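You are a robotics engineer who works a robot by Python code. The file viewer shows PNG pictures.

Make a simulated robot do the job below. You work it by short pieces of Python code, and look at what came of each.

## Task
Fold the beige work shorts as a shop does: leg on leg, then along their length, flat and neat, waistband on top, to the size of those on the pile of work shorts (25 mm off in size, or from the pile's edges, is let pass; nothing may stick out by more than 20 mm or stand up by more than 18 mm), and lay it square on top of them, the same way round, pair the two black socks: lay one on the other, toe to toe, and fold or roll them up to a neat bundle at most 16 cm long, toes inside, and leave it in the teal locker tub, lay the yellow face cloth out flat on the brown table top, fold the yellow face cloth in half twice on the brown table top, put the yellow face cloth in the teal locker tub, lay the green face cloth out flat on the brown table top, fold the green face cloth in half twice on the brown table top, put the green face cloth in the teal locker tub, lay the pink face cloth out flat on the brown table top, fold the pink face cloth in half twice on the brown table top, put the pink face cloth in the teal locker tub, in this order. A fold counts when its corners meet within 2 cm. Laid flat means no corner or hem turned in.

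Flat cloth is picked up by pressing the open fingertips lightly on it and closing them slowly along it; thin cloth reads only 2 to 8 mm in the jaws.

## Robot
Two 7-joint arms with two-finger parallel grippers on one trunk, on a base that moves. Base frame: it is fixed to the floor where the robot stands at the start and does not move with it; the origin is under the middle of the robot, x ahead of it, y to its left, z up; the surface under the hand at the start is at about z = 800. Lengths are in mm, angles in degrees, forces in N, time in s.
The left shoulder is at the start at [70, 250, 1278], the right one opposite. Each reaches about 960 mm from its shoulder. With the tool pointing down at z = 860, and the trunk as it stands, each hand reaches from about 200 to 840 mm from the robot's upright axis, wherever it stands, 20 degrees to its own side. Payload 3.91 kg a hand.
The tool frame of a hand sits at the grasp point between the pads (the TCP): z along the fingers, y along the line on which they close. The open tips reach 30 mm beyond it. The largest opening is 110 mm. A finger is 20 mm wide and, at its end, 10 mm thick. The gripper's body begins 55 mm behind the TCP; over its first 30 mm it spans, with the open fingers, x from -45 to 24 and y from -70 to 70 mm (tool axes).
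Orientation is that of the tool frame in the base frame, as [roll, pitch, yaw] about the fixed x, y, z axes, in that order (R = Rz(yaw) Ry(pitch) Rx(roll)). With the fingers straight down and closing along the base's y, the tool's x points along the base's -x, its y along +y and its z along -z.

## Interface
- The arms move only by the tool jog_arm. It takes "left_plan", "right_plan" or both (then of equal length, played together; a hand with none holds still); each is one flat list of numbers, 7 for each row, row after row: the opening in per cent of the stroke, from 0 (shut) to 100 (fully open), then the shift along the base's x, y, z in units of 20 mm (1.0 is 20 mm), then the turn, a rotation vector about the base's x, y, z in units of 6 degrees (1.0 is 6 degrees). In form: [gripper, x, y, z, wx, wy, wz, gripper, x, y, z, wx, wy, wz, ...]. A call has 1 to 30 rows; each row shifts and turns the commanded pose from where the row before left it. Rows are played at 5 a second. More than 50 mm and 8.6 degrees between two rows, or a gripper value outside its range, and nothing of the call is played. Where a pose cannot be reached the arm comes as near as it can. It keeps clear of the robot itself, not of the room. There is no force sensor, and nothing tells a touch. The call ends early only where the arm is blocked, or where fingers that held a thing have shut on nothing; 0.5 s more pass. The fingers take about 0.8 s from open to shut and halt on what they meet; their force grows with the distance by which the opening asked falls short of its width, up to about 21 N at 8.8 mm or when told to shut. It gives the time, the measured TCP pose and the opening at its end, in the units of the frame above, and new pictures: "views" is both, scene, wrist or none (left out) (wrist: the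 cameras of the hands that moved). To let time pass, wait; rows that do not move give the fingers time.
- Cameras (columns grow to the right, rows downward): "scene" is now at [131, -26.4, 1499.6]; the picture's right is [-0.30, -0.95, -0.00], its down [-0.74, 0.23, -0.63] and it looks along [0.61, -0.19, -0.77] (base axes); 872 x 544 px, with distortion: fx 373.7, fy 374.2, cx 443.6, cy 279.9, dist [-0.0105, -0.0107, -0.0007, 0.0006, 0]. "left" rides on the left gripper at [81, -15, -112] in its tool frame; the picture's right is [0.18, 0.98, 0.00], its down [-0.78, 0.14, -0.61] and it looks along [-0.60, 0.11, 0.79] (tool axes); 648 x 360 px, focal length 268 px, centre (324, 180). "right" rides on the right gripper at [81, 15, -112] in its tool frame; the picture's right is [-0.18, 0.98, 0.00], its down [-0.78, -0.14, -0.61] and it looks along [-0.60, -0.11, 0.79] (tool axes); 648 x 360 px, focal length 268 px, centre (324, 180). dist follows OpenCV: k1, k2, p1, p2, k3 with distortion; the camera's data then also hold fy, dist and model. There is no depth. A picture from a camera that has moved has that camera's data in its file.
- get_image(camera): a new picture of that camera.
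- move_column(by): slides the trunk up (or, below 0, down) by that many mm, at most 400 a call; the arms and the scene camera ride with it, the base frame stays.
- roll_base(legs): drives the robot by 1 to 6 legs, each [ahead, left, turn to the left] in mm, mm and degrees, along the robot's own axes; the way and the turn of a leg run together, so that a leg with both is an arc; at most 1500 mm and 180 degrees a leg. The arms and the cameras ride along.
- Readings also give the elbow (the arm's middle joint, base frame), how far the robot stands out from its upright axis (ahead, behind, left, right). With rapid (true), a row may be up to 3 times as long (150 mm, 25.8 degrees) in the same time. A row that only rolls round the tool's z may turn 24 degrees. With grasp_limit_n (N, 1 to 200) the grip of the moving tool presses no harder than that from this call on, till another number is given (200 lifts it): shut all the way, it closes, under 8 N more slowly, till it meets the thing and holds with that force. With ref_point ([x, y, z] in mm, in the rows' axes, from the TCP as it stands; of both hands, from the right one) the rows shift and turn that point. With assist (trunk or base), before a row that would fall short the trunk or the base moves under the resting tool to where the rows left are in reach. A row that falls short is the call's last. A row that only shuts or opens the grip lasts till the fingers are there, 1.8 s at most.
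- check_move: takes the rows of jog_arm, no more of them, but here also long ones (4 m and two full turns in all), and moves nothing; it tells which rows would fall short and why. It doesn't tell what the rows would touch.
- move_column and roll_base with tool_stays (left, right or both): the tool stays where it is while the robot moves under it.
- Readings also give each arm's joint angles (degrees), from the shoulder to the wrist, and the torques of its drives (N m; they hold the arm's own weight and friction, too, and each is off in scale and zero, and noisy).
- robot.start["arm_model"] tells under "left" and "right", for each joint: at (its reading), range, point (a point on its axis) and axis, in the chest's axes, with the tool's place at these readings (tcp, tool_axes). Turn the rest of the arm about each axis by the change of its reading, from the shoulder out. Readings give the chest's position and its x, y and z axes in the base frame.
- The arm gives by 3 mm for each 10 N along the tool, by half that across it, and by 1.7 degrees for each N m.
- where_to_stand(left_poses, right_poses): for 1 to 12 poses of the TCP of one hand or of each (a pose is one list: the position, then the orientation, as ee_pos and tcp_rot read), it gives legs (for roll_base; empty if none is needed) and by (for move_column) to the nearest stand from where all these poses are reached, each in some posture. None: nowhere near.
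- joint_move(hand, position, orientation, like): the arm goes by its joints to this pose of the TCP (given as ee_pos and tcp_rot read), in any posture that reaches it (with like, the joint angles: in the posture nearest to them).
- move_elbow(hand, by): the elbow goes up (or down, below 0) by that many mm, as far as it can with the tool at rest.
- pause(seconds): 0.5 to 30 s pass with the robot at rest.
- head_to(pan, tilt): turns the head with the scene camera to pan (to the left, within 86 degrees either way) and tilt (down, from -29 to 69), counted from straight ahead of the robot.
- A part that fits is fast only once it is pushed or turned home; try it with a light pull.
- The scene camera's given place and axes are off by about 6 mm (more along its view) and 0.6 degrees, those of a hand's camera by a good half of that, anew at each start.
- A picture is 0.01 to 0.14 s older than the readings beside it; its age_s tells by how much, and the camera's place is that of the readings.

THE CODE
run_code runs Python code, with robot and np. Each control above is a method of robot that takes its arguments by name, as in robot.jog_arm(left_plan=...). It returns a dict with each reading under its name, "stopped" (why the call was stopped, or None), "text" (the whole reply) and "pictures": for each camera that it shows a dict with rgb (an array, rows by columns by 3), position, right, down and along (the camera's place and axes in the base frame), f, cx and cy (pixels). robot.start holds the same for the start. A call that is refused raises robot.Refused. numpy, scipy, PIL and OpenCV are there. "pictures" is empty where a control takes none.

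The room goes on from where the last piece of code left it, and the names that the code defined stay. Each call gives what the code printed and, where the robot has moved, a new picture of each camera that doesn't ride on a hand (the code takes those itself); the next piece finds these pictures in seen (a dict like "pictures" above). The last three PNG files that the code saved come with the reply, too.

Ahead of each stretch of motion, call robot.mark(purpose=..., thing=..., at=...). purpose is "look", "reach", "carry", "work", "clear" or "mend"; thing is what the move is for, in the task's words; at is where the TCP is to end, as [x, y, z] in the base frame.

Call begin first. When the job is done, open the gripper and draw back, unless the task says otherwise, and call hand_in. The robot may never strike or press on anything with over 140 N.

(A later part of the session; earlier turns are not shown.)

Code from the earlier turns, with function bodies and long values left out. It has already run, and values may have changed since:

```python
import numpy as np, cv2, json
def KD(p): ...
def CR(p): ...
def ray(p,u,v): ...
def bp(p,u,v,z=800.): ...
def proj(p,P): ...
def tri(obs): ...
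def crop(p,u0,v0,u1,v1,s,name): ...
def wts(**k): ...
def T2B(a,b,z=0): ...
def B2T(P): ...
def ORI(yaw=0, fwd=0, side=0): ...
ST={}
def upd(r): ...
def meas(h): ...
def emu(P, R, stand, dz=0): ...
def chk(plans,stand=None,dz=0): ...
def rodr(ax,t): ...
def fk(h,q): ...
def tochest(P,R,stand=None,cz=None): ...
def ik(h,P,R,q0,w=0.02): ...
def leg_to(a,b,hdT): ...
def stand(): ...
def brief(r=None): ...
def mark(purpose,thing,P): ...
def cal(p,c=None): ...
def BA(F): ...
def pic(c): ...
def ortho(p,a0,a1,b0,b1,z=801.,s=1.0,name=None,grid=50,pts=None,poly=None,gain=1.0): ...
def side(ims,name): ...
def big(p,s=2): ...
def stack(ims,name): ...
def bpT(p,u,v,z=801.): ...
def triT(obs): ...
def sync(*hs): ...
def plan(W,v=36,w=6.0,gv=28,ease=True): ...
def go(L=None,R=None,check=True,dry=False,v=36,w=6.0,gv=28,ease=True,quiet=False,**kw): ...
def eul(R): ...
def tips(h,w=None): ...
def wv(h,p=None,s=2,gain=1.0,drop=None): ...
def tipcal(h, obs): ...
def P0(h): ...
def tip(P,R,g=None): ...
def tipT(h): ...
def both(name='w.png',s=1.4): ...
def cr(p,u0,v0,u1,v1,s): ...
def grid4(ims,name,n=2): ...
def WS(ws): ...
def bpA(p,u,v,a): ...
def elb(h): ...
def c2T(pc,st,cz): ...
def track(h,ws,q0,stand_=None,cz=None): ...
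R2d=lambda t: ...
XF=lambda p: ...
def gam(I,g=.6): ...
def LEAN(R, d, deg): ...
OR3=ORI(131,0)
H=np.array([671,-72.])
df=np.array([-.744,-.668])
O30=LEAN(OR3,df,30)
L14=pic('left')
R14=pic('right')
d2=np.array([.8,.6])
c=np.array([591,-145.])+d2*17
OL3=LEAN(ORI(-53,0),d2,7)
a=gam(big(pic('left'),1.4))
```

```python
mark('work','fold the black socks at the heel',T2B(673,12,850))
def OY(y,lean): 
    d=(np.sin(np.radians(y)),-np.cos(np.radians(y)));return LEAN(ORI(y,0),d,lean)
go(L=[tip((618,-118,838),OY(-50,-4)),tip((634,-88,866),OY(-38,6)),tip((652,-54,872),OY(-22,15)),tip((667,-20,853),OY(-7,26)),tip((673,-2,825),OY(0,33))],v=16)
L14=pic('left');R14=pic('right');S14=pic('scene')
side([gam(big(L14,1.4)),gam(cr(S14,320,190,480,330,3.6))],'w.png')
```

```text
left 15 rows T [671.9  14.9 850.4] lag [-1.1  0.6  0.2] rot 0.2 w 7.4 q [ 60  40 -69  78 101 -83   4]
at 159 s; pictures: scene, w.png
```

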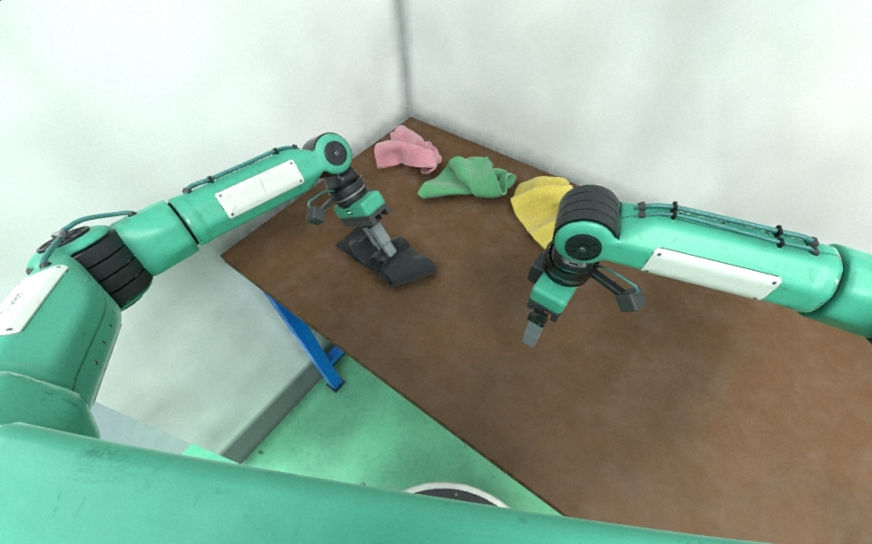

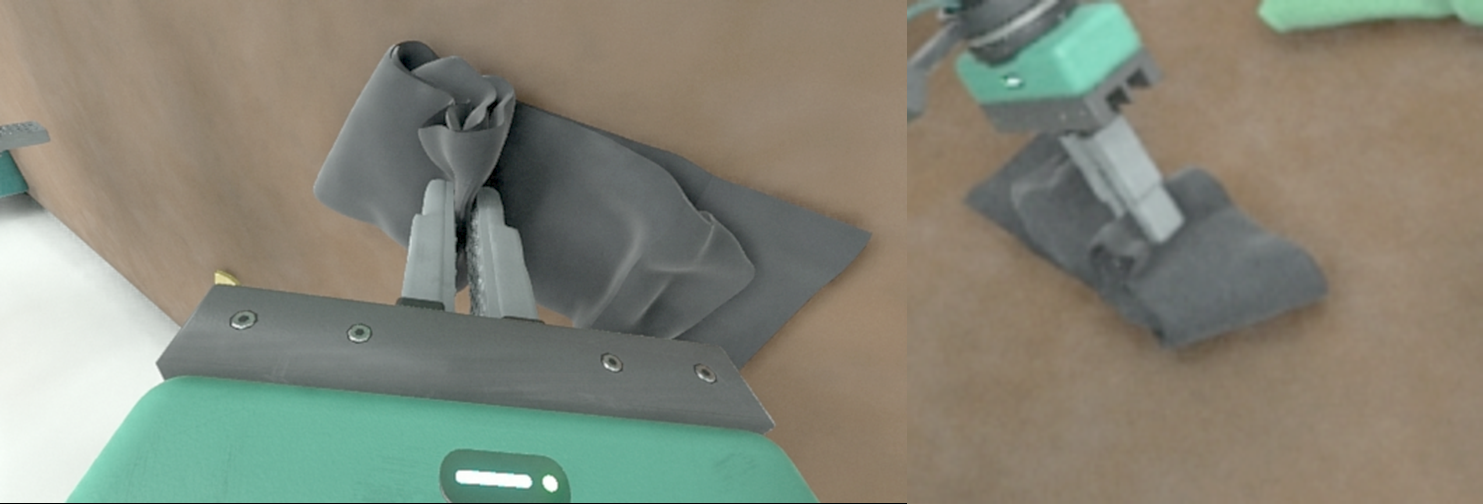

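```python
mark('clear','black socks',T2B(673,105,880))
go(L=[tip((673,-8,830),OY(0,33),28),tip((673,14,837),OY(0,33),32),tip((673,40,868),OY(0,20),40),tip((673,100,850),OY(0,0),50)],v=[12,12,20,22],gv=10)
L14=pic('left');S14=pic('scene')
side([gam(big(L14,1.4)),gam(cr(S14,320,190,480,330,3.6))],'w.png')
side([gam(ortho(L14,580,780,-120,160,z=806,s=3,grid=20)),gam(ortho(S14,580,780,-120,160,z=812,s=3,grid=20))],'o1.png')
```

```text
left 11 rows T [671.9 100.5 880.7] lag [-1.1  0.5  0.7] rot 0.1 w 48.8 q [ 71  43 -79  84  76 -86  13]
at 161 s; pictures: scene, w.png, o1.png
```

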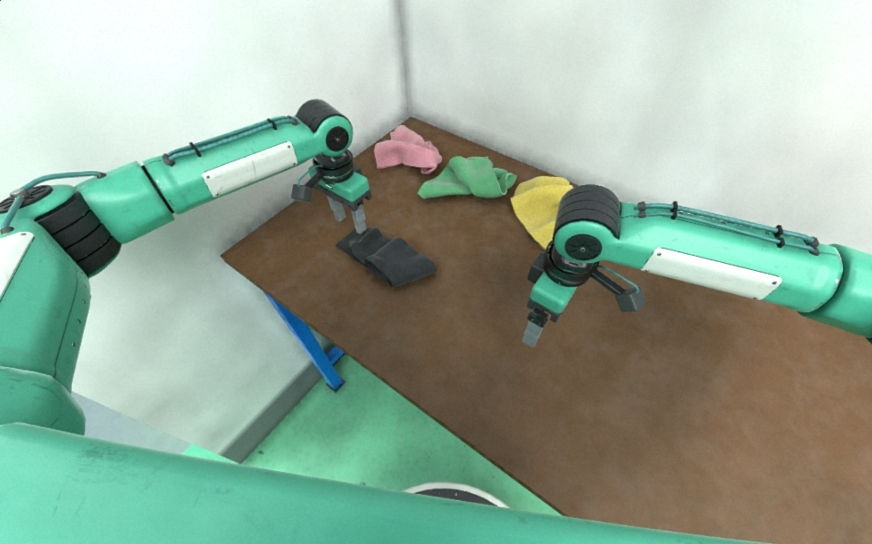

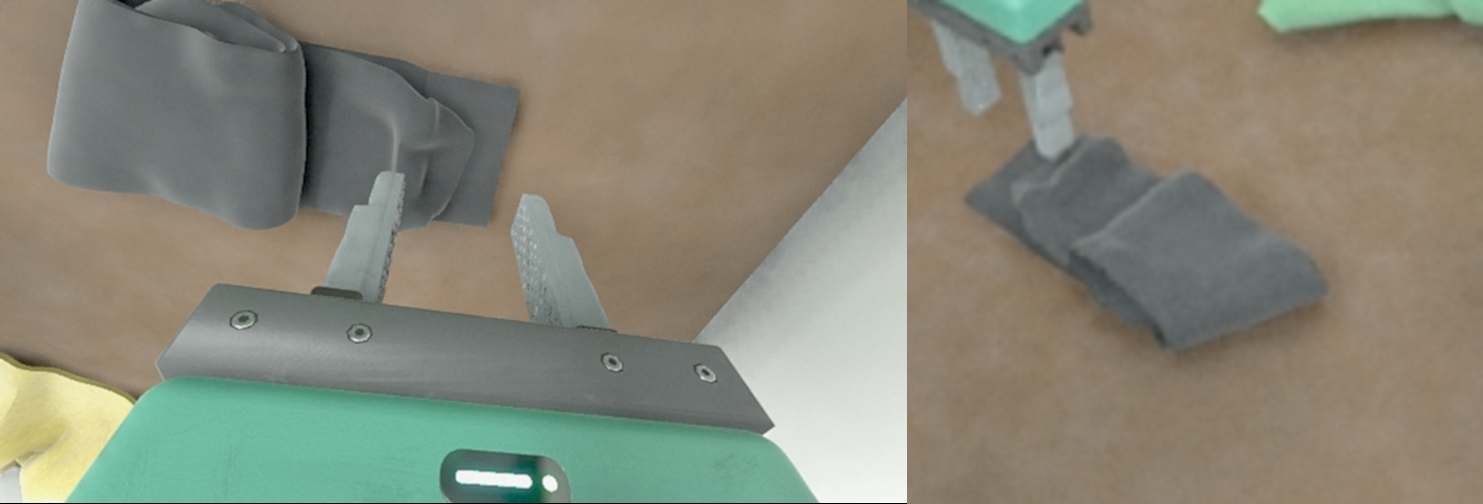

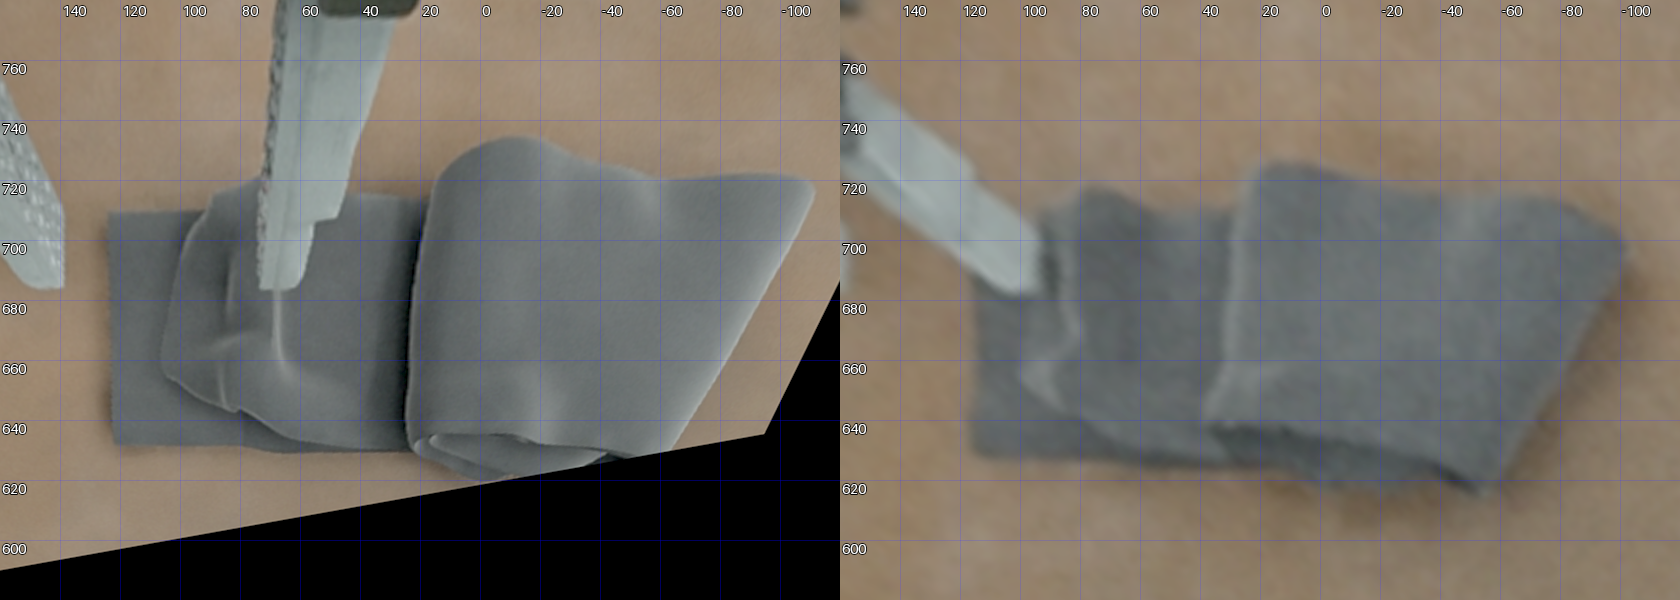

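```python
mark('reach','cuffs of the black socks',T2B(671,103,830))
go(L=[tip((671,103,818),OY(0,6),48),tip((671,103,799.5),OY(0,6),48)],v=[16,8])
a=gam(big(pic('left'),1.4))
mark('work','pinch the cuffs of the black socks',T2B(671,89,830))
go(L=[tip((671,88,798.5),OY(0,9),18)],gv=5,ease=False)
go(L=[(None,None,0)])
print(tipT('left'))
side([a,gam(big(pic('left'),1.4))],'w.png')
```

```text
left 5 rows T [669.7 107.  833. ] lag [-1.3  0.9  3.7] rot 0.1 w 48.8 q [ 66  42 -77  78  79 -82   7]
left 6 rows T [670.4  94.5 833.1] lag [-0.6  1.8  5. ] rot 0.2 w 17.9 q [ 66  42 -78  78  82 -81   7]
left 1 rows T [670.8  92.3 833.6] lag [-0.2 -0.4  5.5] rot 0.4 w 6.2 q [ 66  42 -77  78  83 -81   7]
[670.8  87.4 804. ]
at 165 s; pictures: scene, w.png
```

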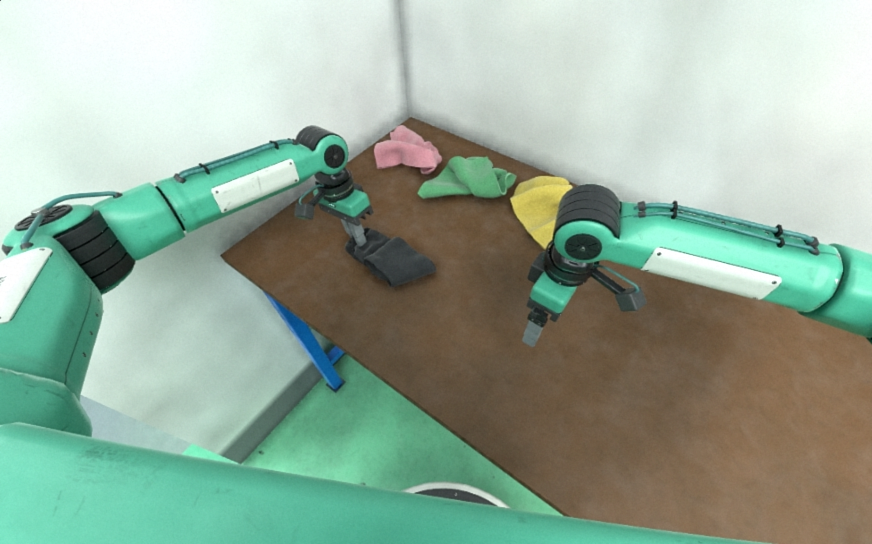

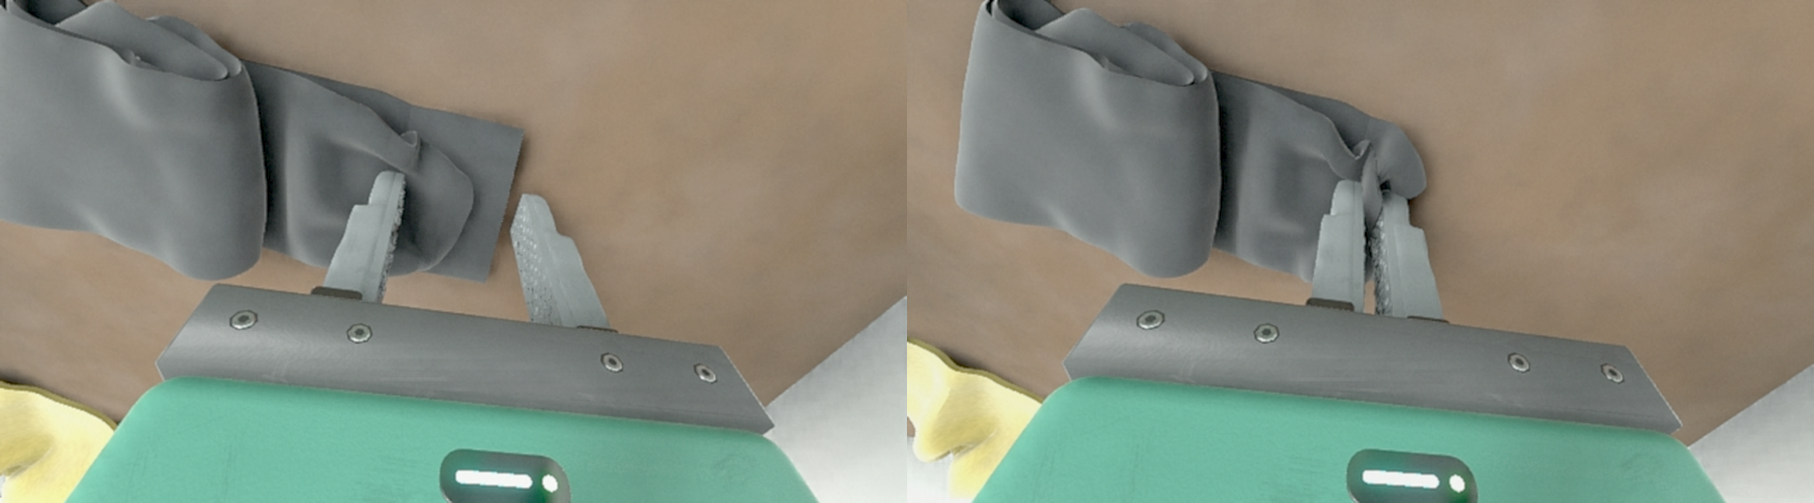

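```python
mark('work','fold the cuffs over the black socks',T2B(672,-32,862))
go(L=[tip((671,78,835),OY(0,3)),tip((671,48,862),OY(0,-10)),tip((672,12,860),OY(0,-24)),tip((672,-16,836),OY(0,-35))],v=14)
L14=pic('left');S14=pic('scene')
side([gam(big(L14,1.4)),gam(cr(S14,320,190,480,330,3.6))],'w.png')
```

```text
left 13 rows T [670.9 -32.8 861.6] lag [-1.1  0.5  1. ] rot 0.1 w 5.1 q [  73   26  -95   98   48 -105   45]
at 168 s; pictures: scene, w.png
```

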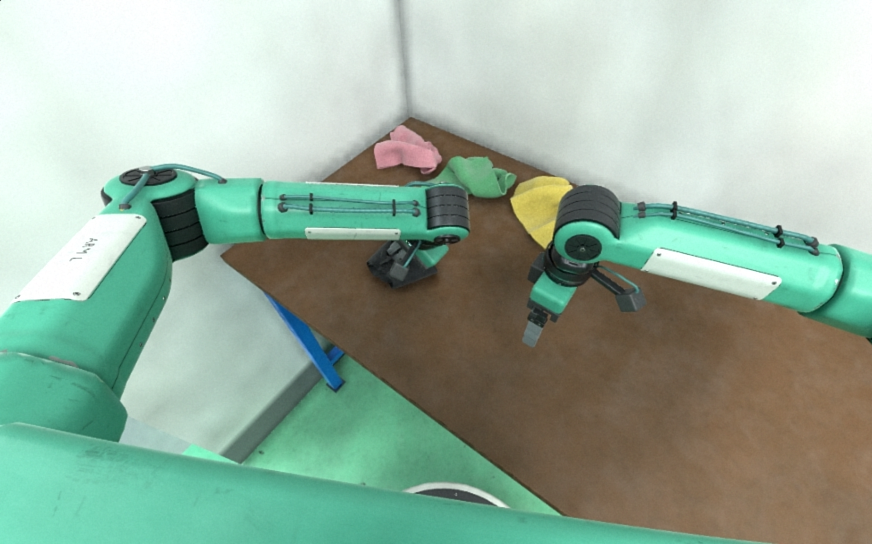

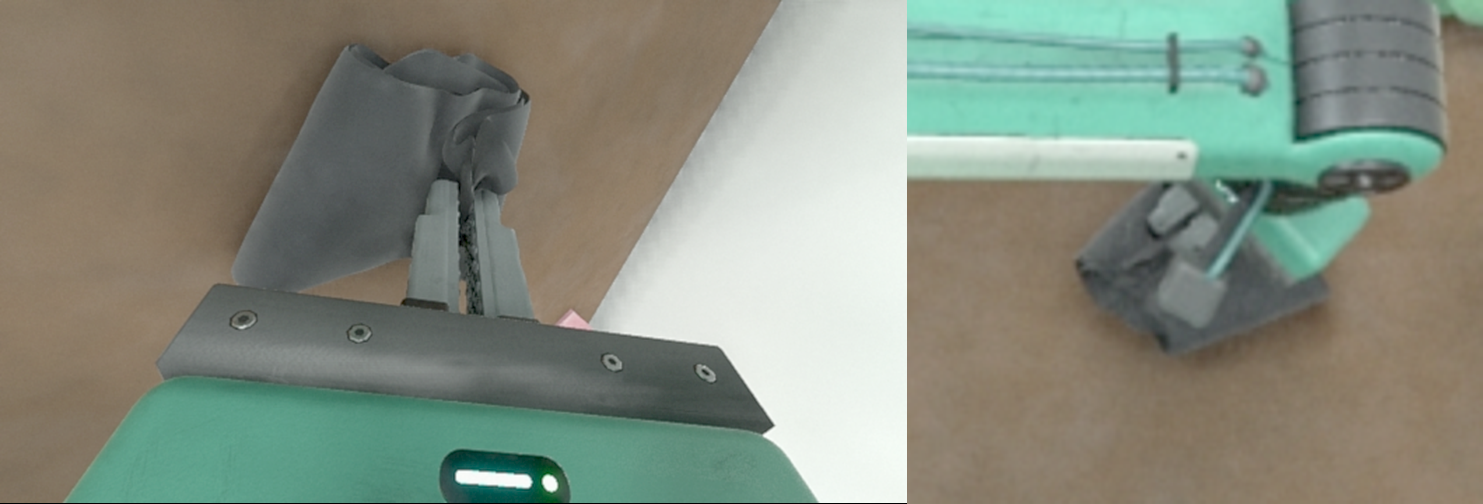

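```python
mark('clear','bundle of black socks',T2B(640,130,930))
go(L=[tip((672,-10,838),OY(0,-33),26),tip((672,-42,830),OY(0,-24),34),tip((672,-62,832),OY(0,-18),36),tip((668,-45,880),OY(0,-10),44)],v=[10,10,12,22],gv=10)
a=gam(big(pic('left'),1.4));L14=pic('left')
go(L=[tip((640,135,900),OY(0,0),50)])
S14=pic('scene');L15=pic('left')
side([a,gam(big(L15,1.4))],'w.png')
side([gam(ortho(L14,580,780,-140,100,z=815,s=3,grid=20)),gam(ortho(S14,580,780,-140,100,z=815,s=3,grid=20))],'o1.png')
gam(cr(S14,340,210,460,310,9)).save('c.png')
```

```text
left 10 rows T [667.2 -50.  910.2] lag [-0.8  0.2  0.7] rot 0.1 w 44.1 q [ 72  33 -82 101  67 -98  38]
left 6 rows T [638.9 135.  930.1] lag [-1.1  0.   0.1] rot 0.2 w 50.3 q [ 73  49 -77  88  79 -90  10]
at 173 s; pictures: scene, w.png, o1.png, c.png
```

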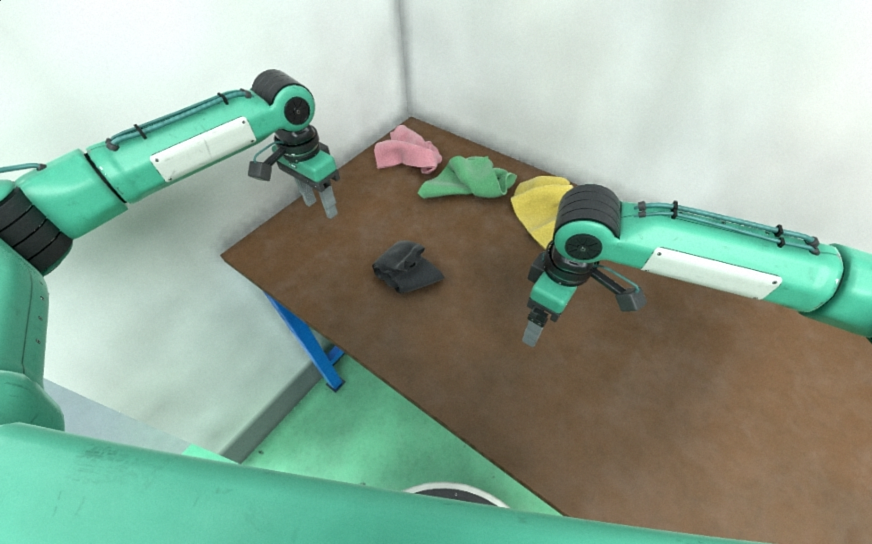

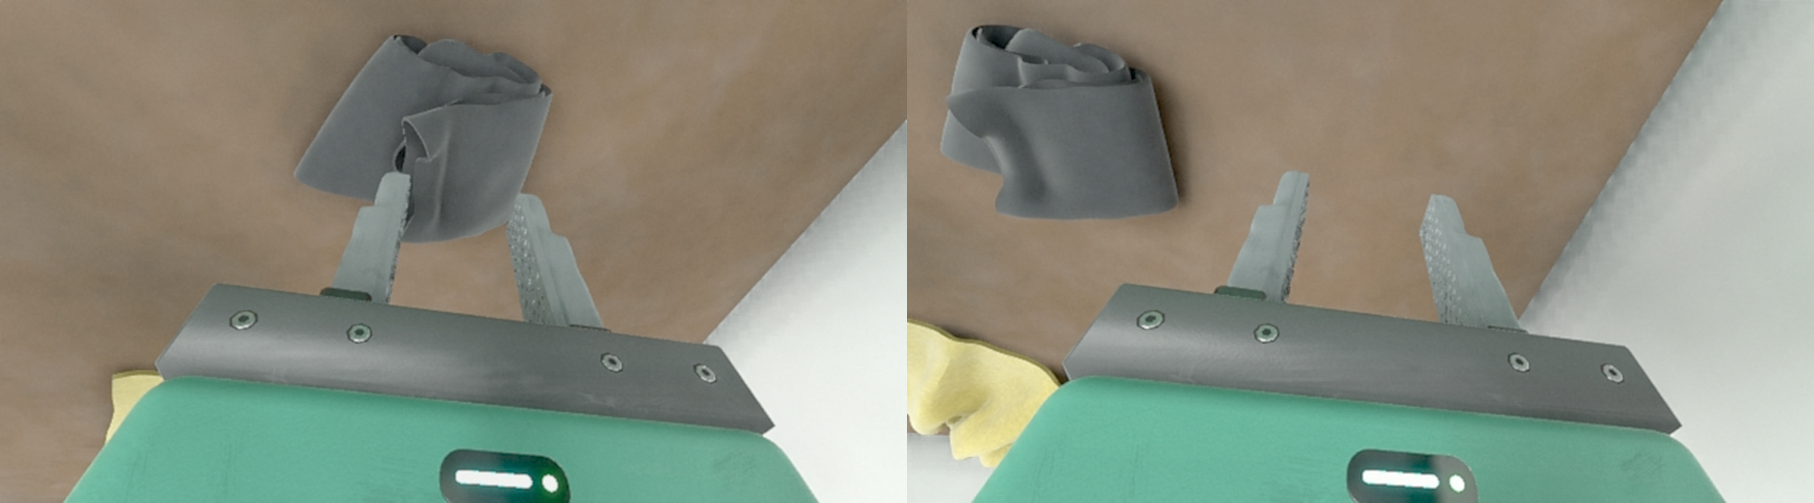

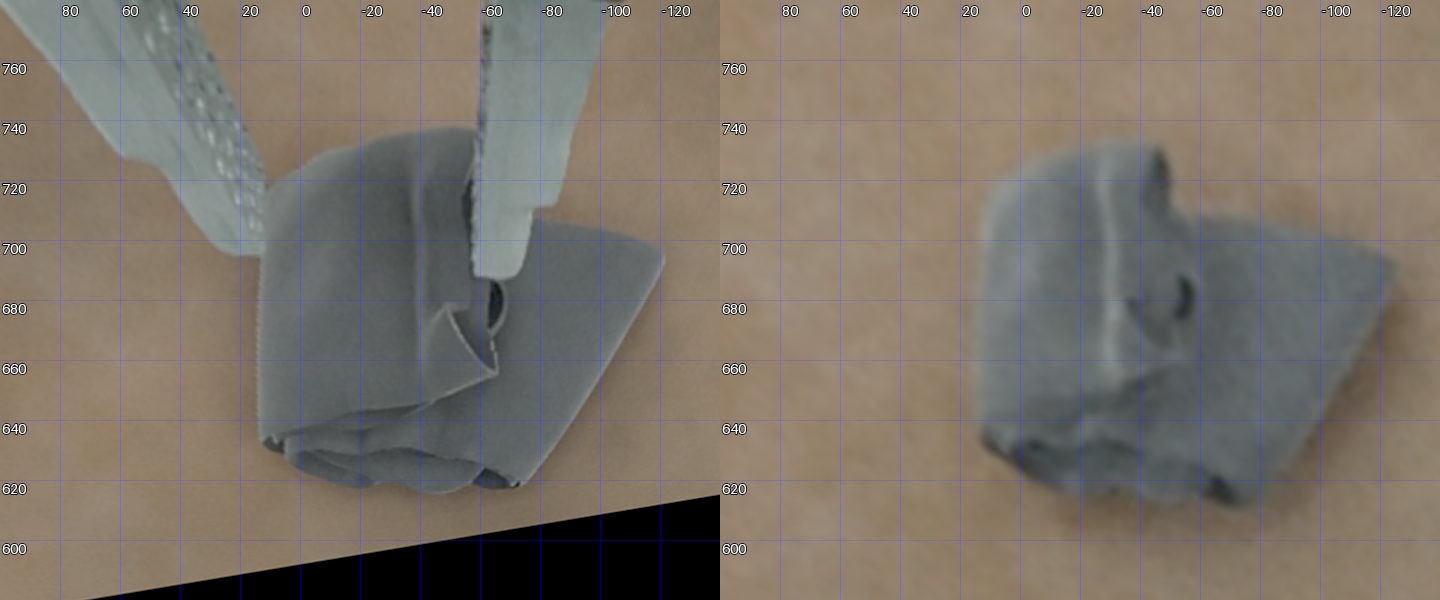

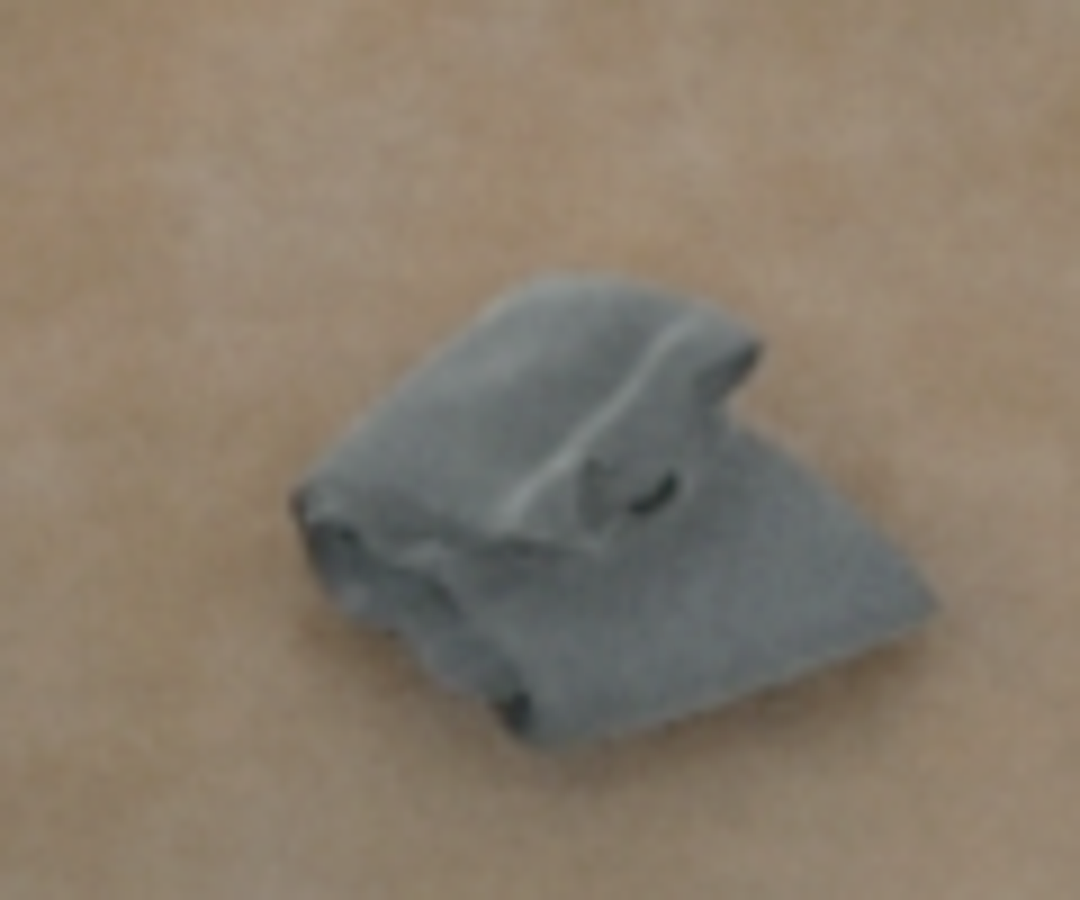

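```python
mark('reach','bundle of black socks',T2B(668,-42,885))
O8=ORI(84,0)
go(R=[((675,-120,905),O8,110),tip((669,-42,856),O8,110)],L=[((600,170,950),None,None),((590,175,960),None,None)])
R15=pic('right');print(elb('left'))
gam(wv('right',R15,2,drop=801)).save('w.png')
gam(ortho(R15,580,780,-140,100,z=815,s=4,grid=20)).save('o1.png')
```

```text
left 9 rows T [589.5 175.  960.5] lag [-0.5 -0.   0.5] rot 0.2 w 50.3 q [ 74  57 -74  92  81 -92   6]
right 9 rows T [668.2 -40.6 885.7] lag [-0.8  1.4 -0.3] rot 0.2 w 107.6 q [ 74  -6 -85  66  72 -89  15]
[ 216.  193. 1141.]
at 175 s; pictures: scene, w.png, o1.png
```

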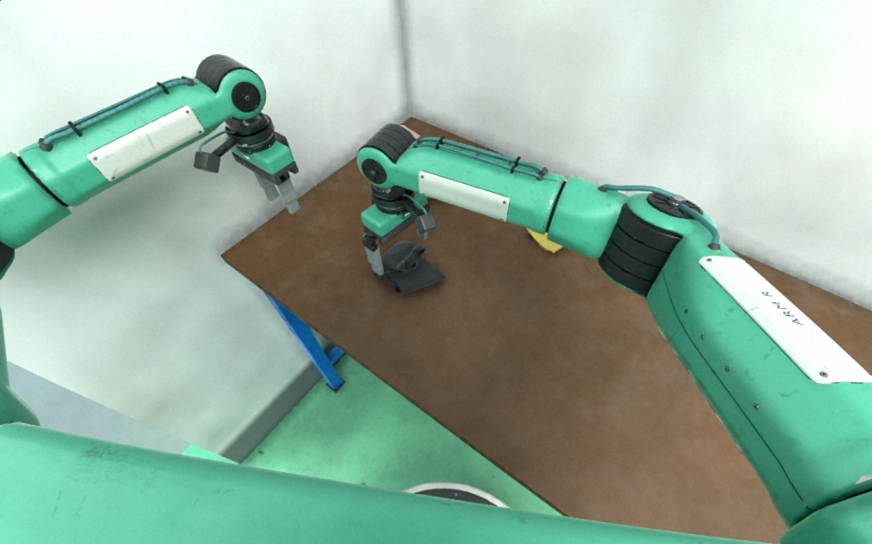

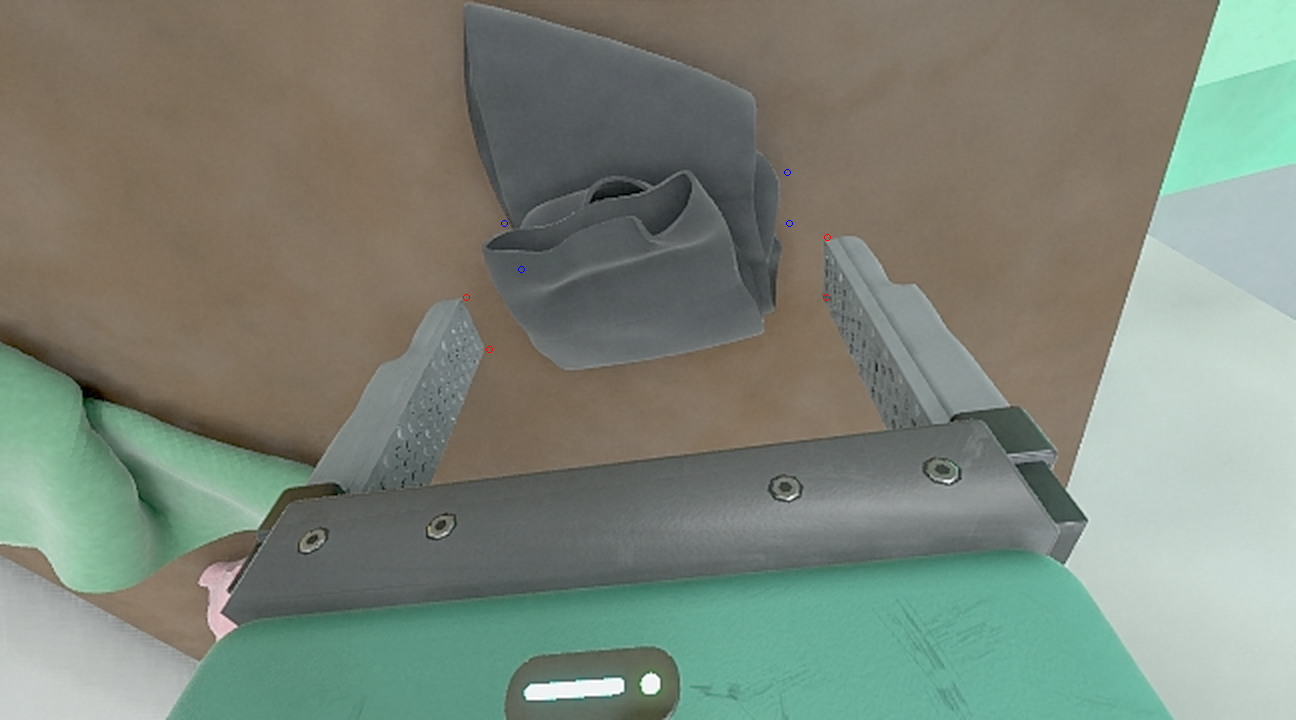

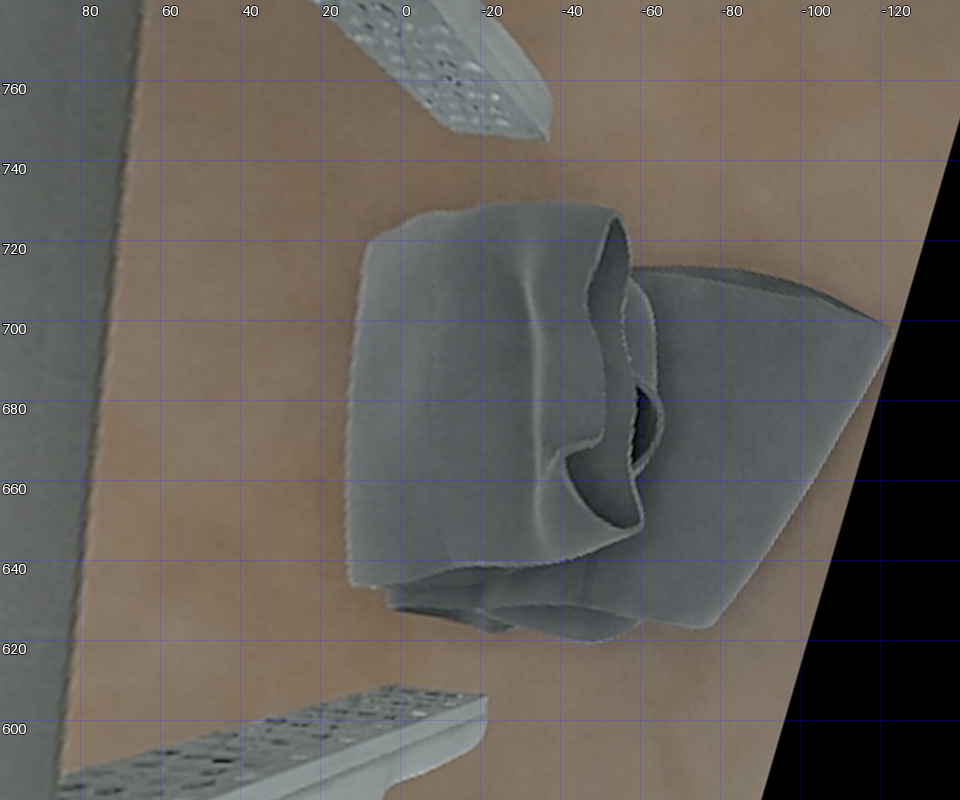

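```python
mark('reach','bundle of black socks',T2B(672,-43,830))
go(R=[tip((675,-43,835),O8,110),tip((672,-43,800),O8,110)],v=[14,12])
mark('work','grip the bundle of black socks',T2B(670,-43,830))
go(R=[tip((669,-43,800),O8,56)],gv=8,ease=False)
a=gam(big(pic('right'),1.4))
mark('carry','bundle of black socks to the tub',T2B(669,-43,880))
go(R=[tip((669,-43,845),O8,56)],v=10)
side([a,gam(big(pic('right'),1.4))],'w.png')
gam(cr(pic('scene'),340,190,480,310,7)).save('c.png')
```

```text
right 5 rows T [671.8 -42.  830.5] lag [-0.2  1.   0.5] rot 0.3 w 107.6 q [ 69  -6 -87  62  69 -85  13]
right 7 rows T [669.  -41.8 830.8] lag [0.  1.2 0.8] rot 0.1 w 55.8 q [ 69  -6 -87  63  69 -85  13]
right 5 rows T [669.  -41.7 874.8] lag [ 0.   1.3 -0.2] rot 0.2 w 55.4 q [ 73  -6 -86  66  72 -88  15]
at 182 s; pictures: scene, w.png, c.png
```

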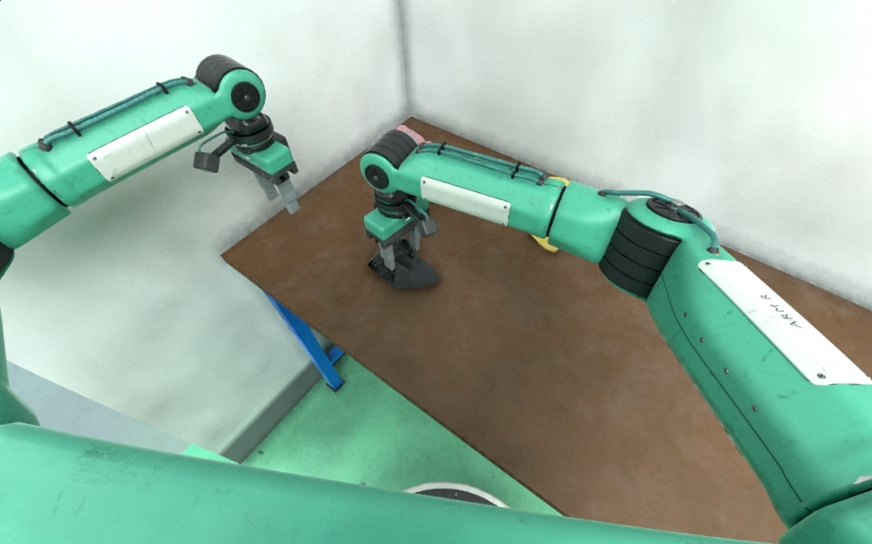

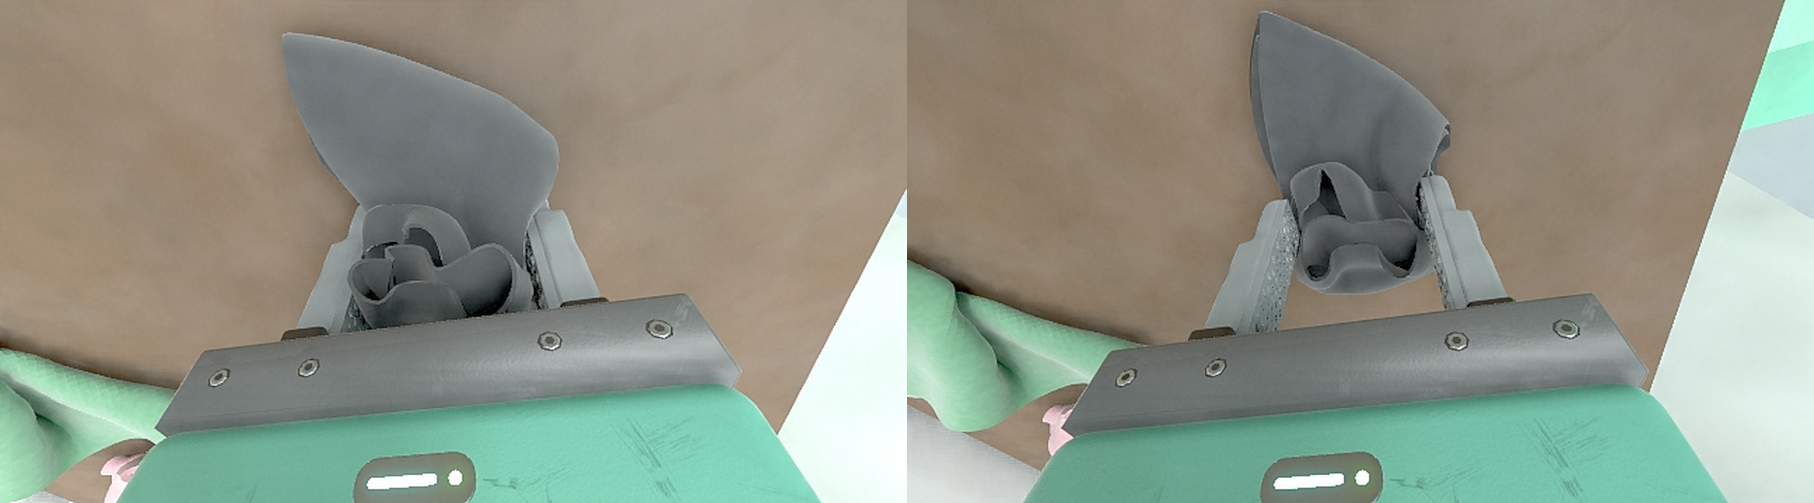

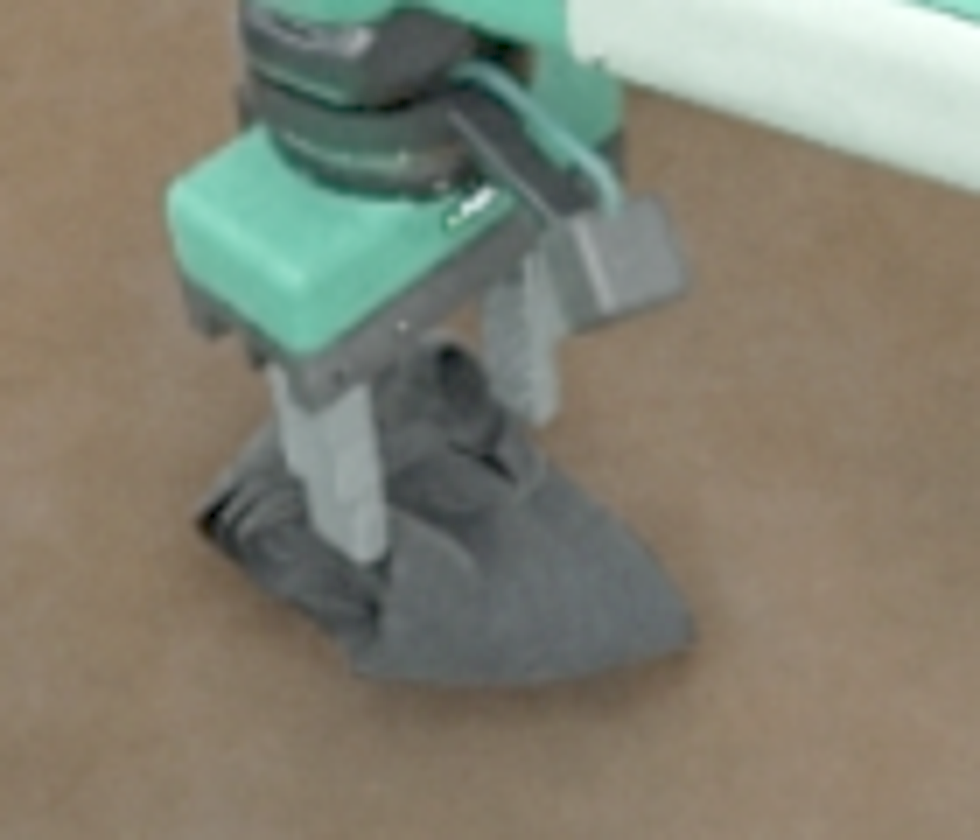

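```python
mark('mend','bundle of black socks',T2B(672,-10,900))
go(R=[tip((669,-43,850),O8,84),tip((669,-35,875),ORI(70,0),84),tip((672,-10,872),ORI(0,0),66)],w=7.5,gv=14)
R15=pic('right');S15=pic('scene')
gam(wv('right',R15,2,drop=801)).save('w.png')
side([gam(ortho(R15,580,780,-140,100,z=815,s=3,grid=20)),gam(cr(S15,340,200,480,310,6))],'o1.png')
```

```text
right 16 rows T [672.1  -9.2 901.8] lag [ 0.1  0.8 -0.2] rot 0.1 w 66.3 q [ 72 -12 -78  58  66 -93  94]
at 186 s; pictures: scene, w.png, o1.png
```

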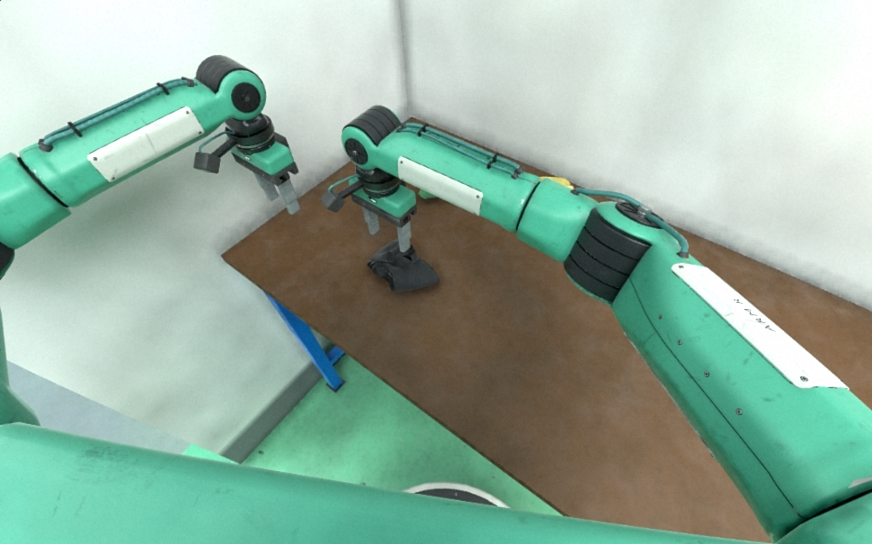

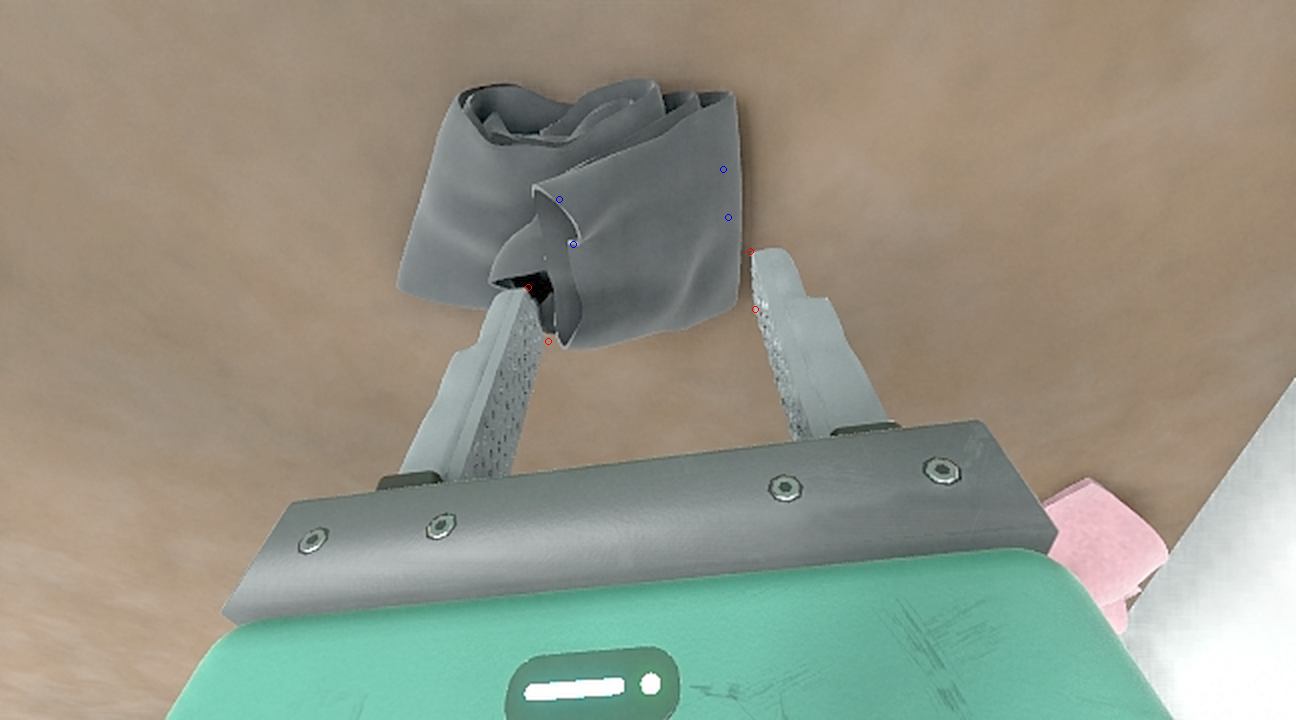

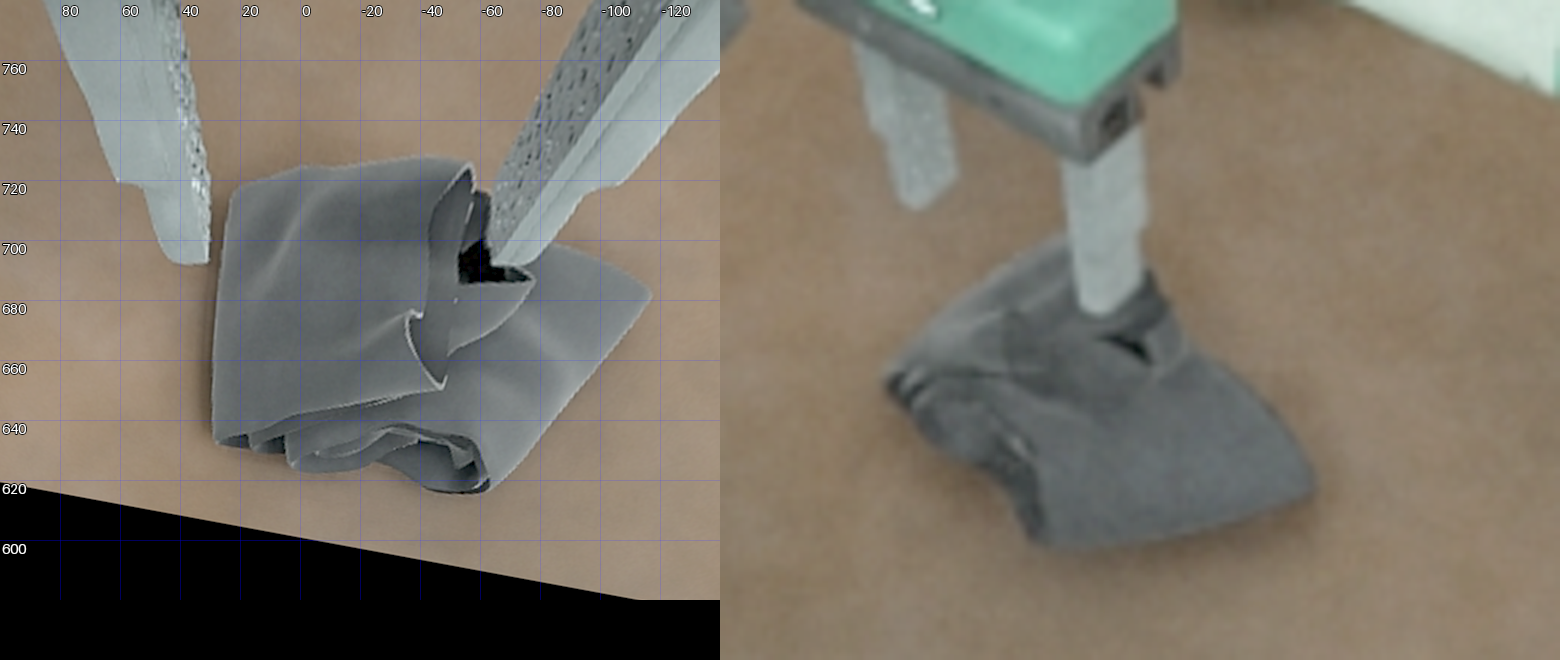

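```python
mark('mend','bundle of black socks',T2B(672,0,835))
go(R=[tip((673,2,835),OY(-3,7),64),tip((673,2,802.5),OY(-3,8),64)],v=[18,8])
a=gam(big(pic('right'),1.4))
go(R=[tip((673,-15,802),OY(-3,11),30)],gv=5,ease=False)
go(R=[(None,None,0)])
print(tipT('right'))
side([a,gam(big(pic('right'),1.4))],'w.png')
```

```text
right 7 rows T [672.7   7.5 837.7] lag [-0.5  1.3  5.5] rot 0.8 w 64.0 q [ 69 -23 -80  33  64 -92  87]
right 7 rows T [672.6  -5.9 838.9] lag [-0.7  3.4  7.5] rot 0.5 w 30.4 q [ 69 -22 -80  36  64 -95  88]
right 2 rows T [673.4  -8.7 840.1] lag [0.1 0.6 8.7] rot 0.5 w 16.4 q [ 69 -22 -80  36  64 -96  88]
[673.1 -14.6 810.7]
at 191 s; pictures: scene, w.png
```

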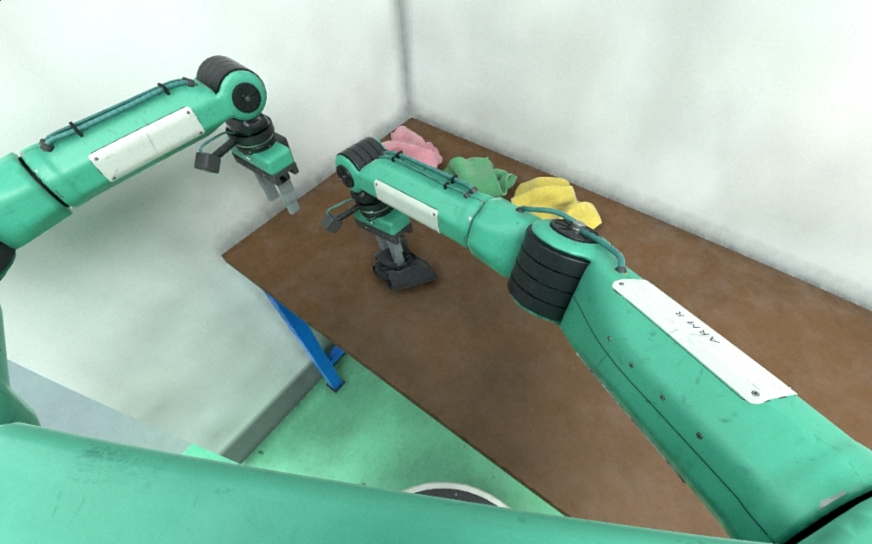

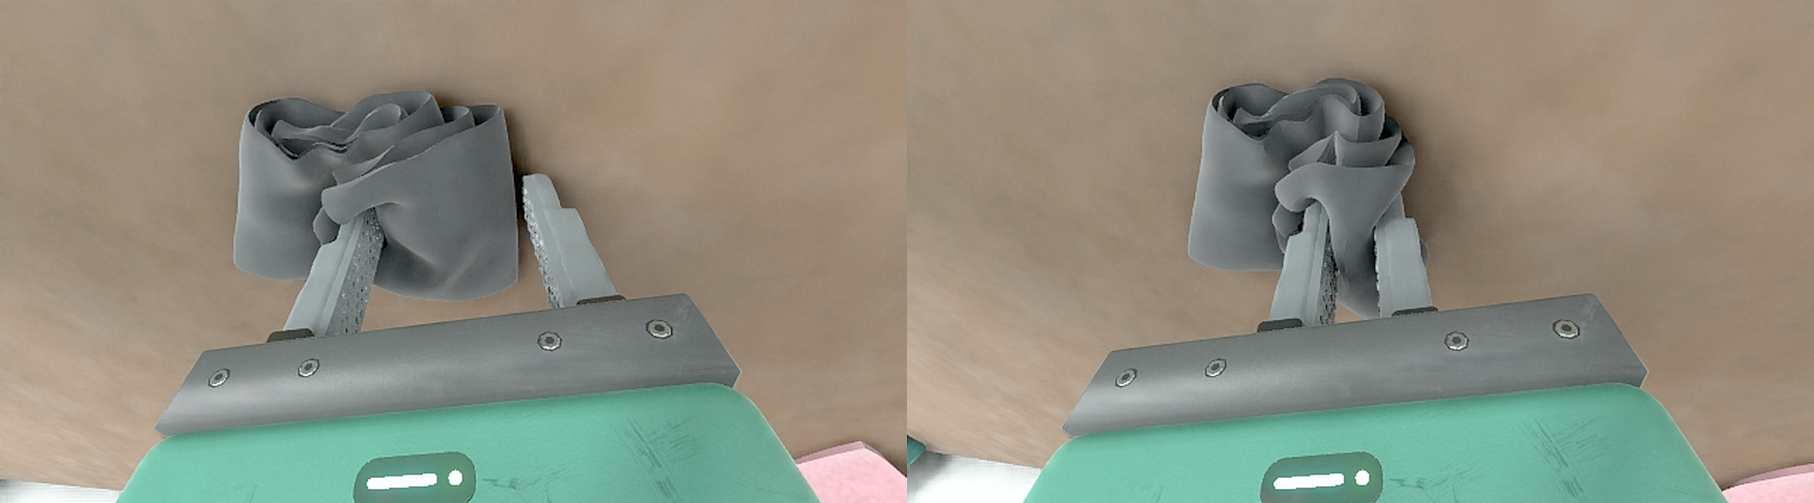

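```python
mark('carry','bundle of black socks to the teal locker tub',T2B(820,-1060,1070))
go(R=[tip((675,-20,860),OY(0,8)),tip((720,-150,990),ORI(35,0)),tip((900,-500,1040),ORI(115,0))],v=[14,28,36],w=6.5)
a=gam(big(pic('right'),1.4));print(ST['right_gripper_width'])
assert ST['right_gripper_width']>8
r=upd(robot.roll_base(legs=[leg_to(220,-680,0)]));sync()
r=upd(robot.head_to(pan=-12,tilt=52));brief(r)
side([a,gam(big(pic('right'),1.4))],'w.png')
```

```text
right 24 rows T [ 900.5 -499.4 1070.1] lag [0.5 0.6 0.1] rot 0.2 w 12.9 q [  83   58  -72  101   89 -103  -46]
12.9
left T [ 845.1 -297.5  960.3] dir [ 0.  0. -1.] w 50.3 q [ 74.  57. -74.  92.  81. -92.   6.]
right T [  803.3 -1038.3  1070. ] dir [-0.  0. -1.] w 12.9 q [  83.   58.  -72.  101.   89. -103.  -46.]
t 200.1 stand [ 2.220e+02 -6.801e+02 -2.000e-01] chest z 1201.4
at 200 s; pictures: scene, w.png
```

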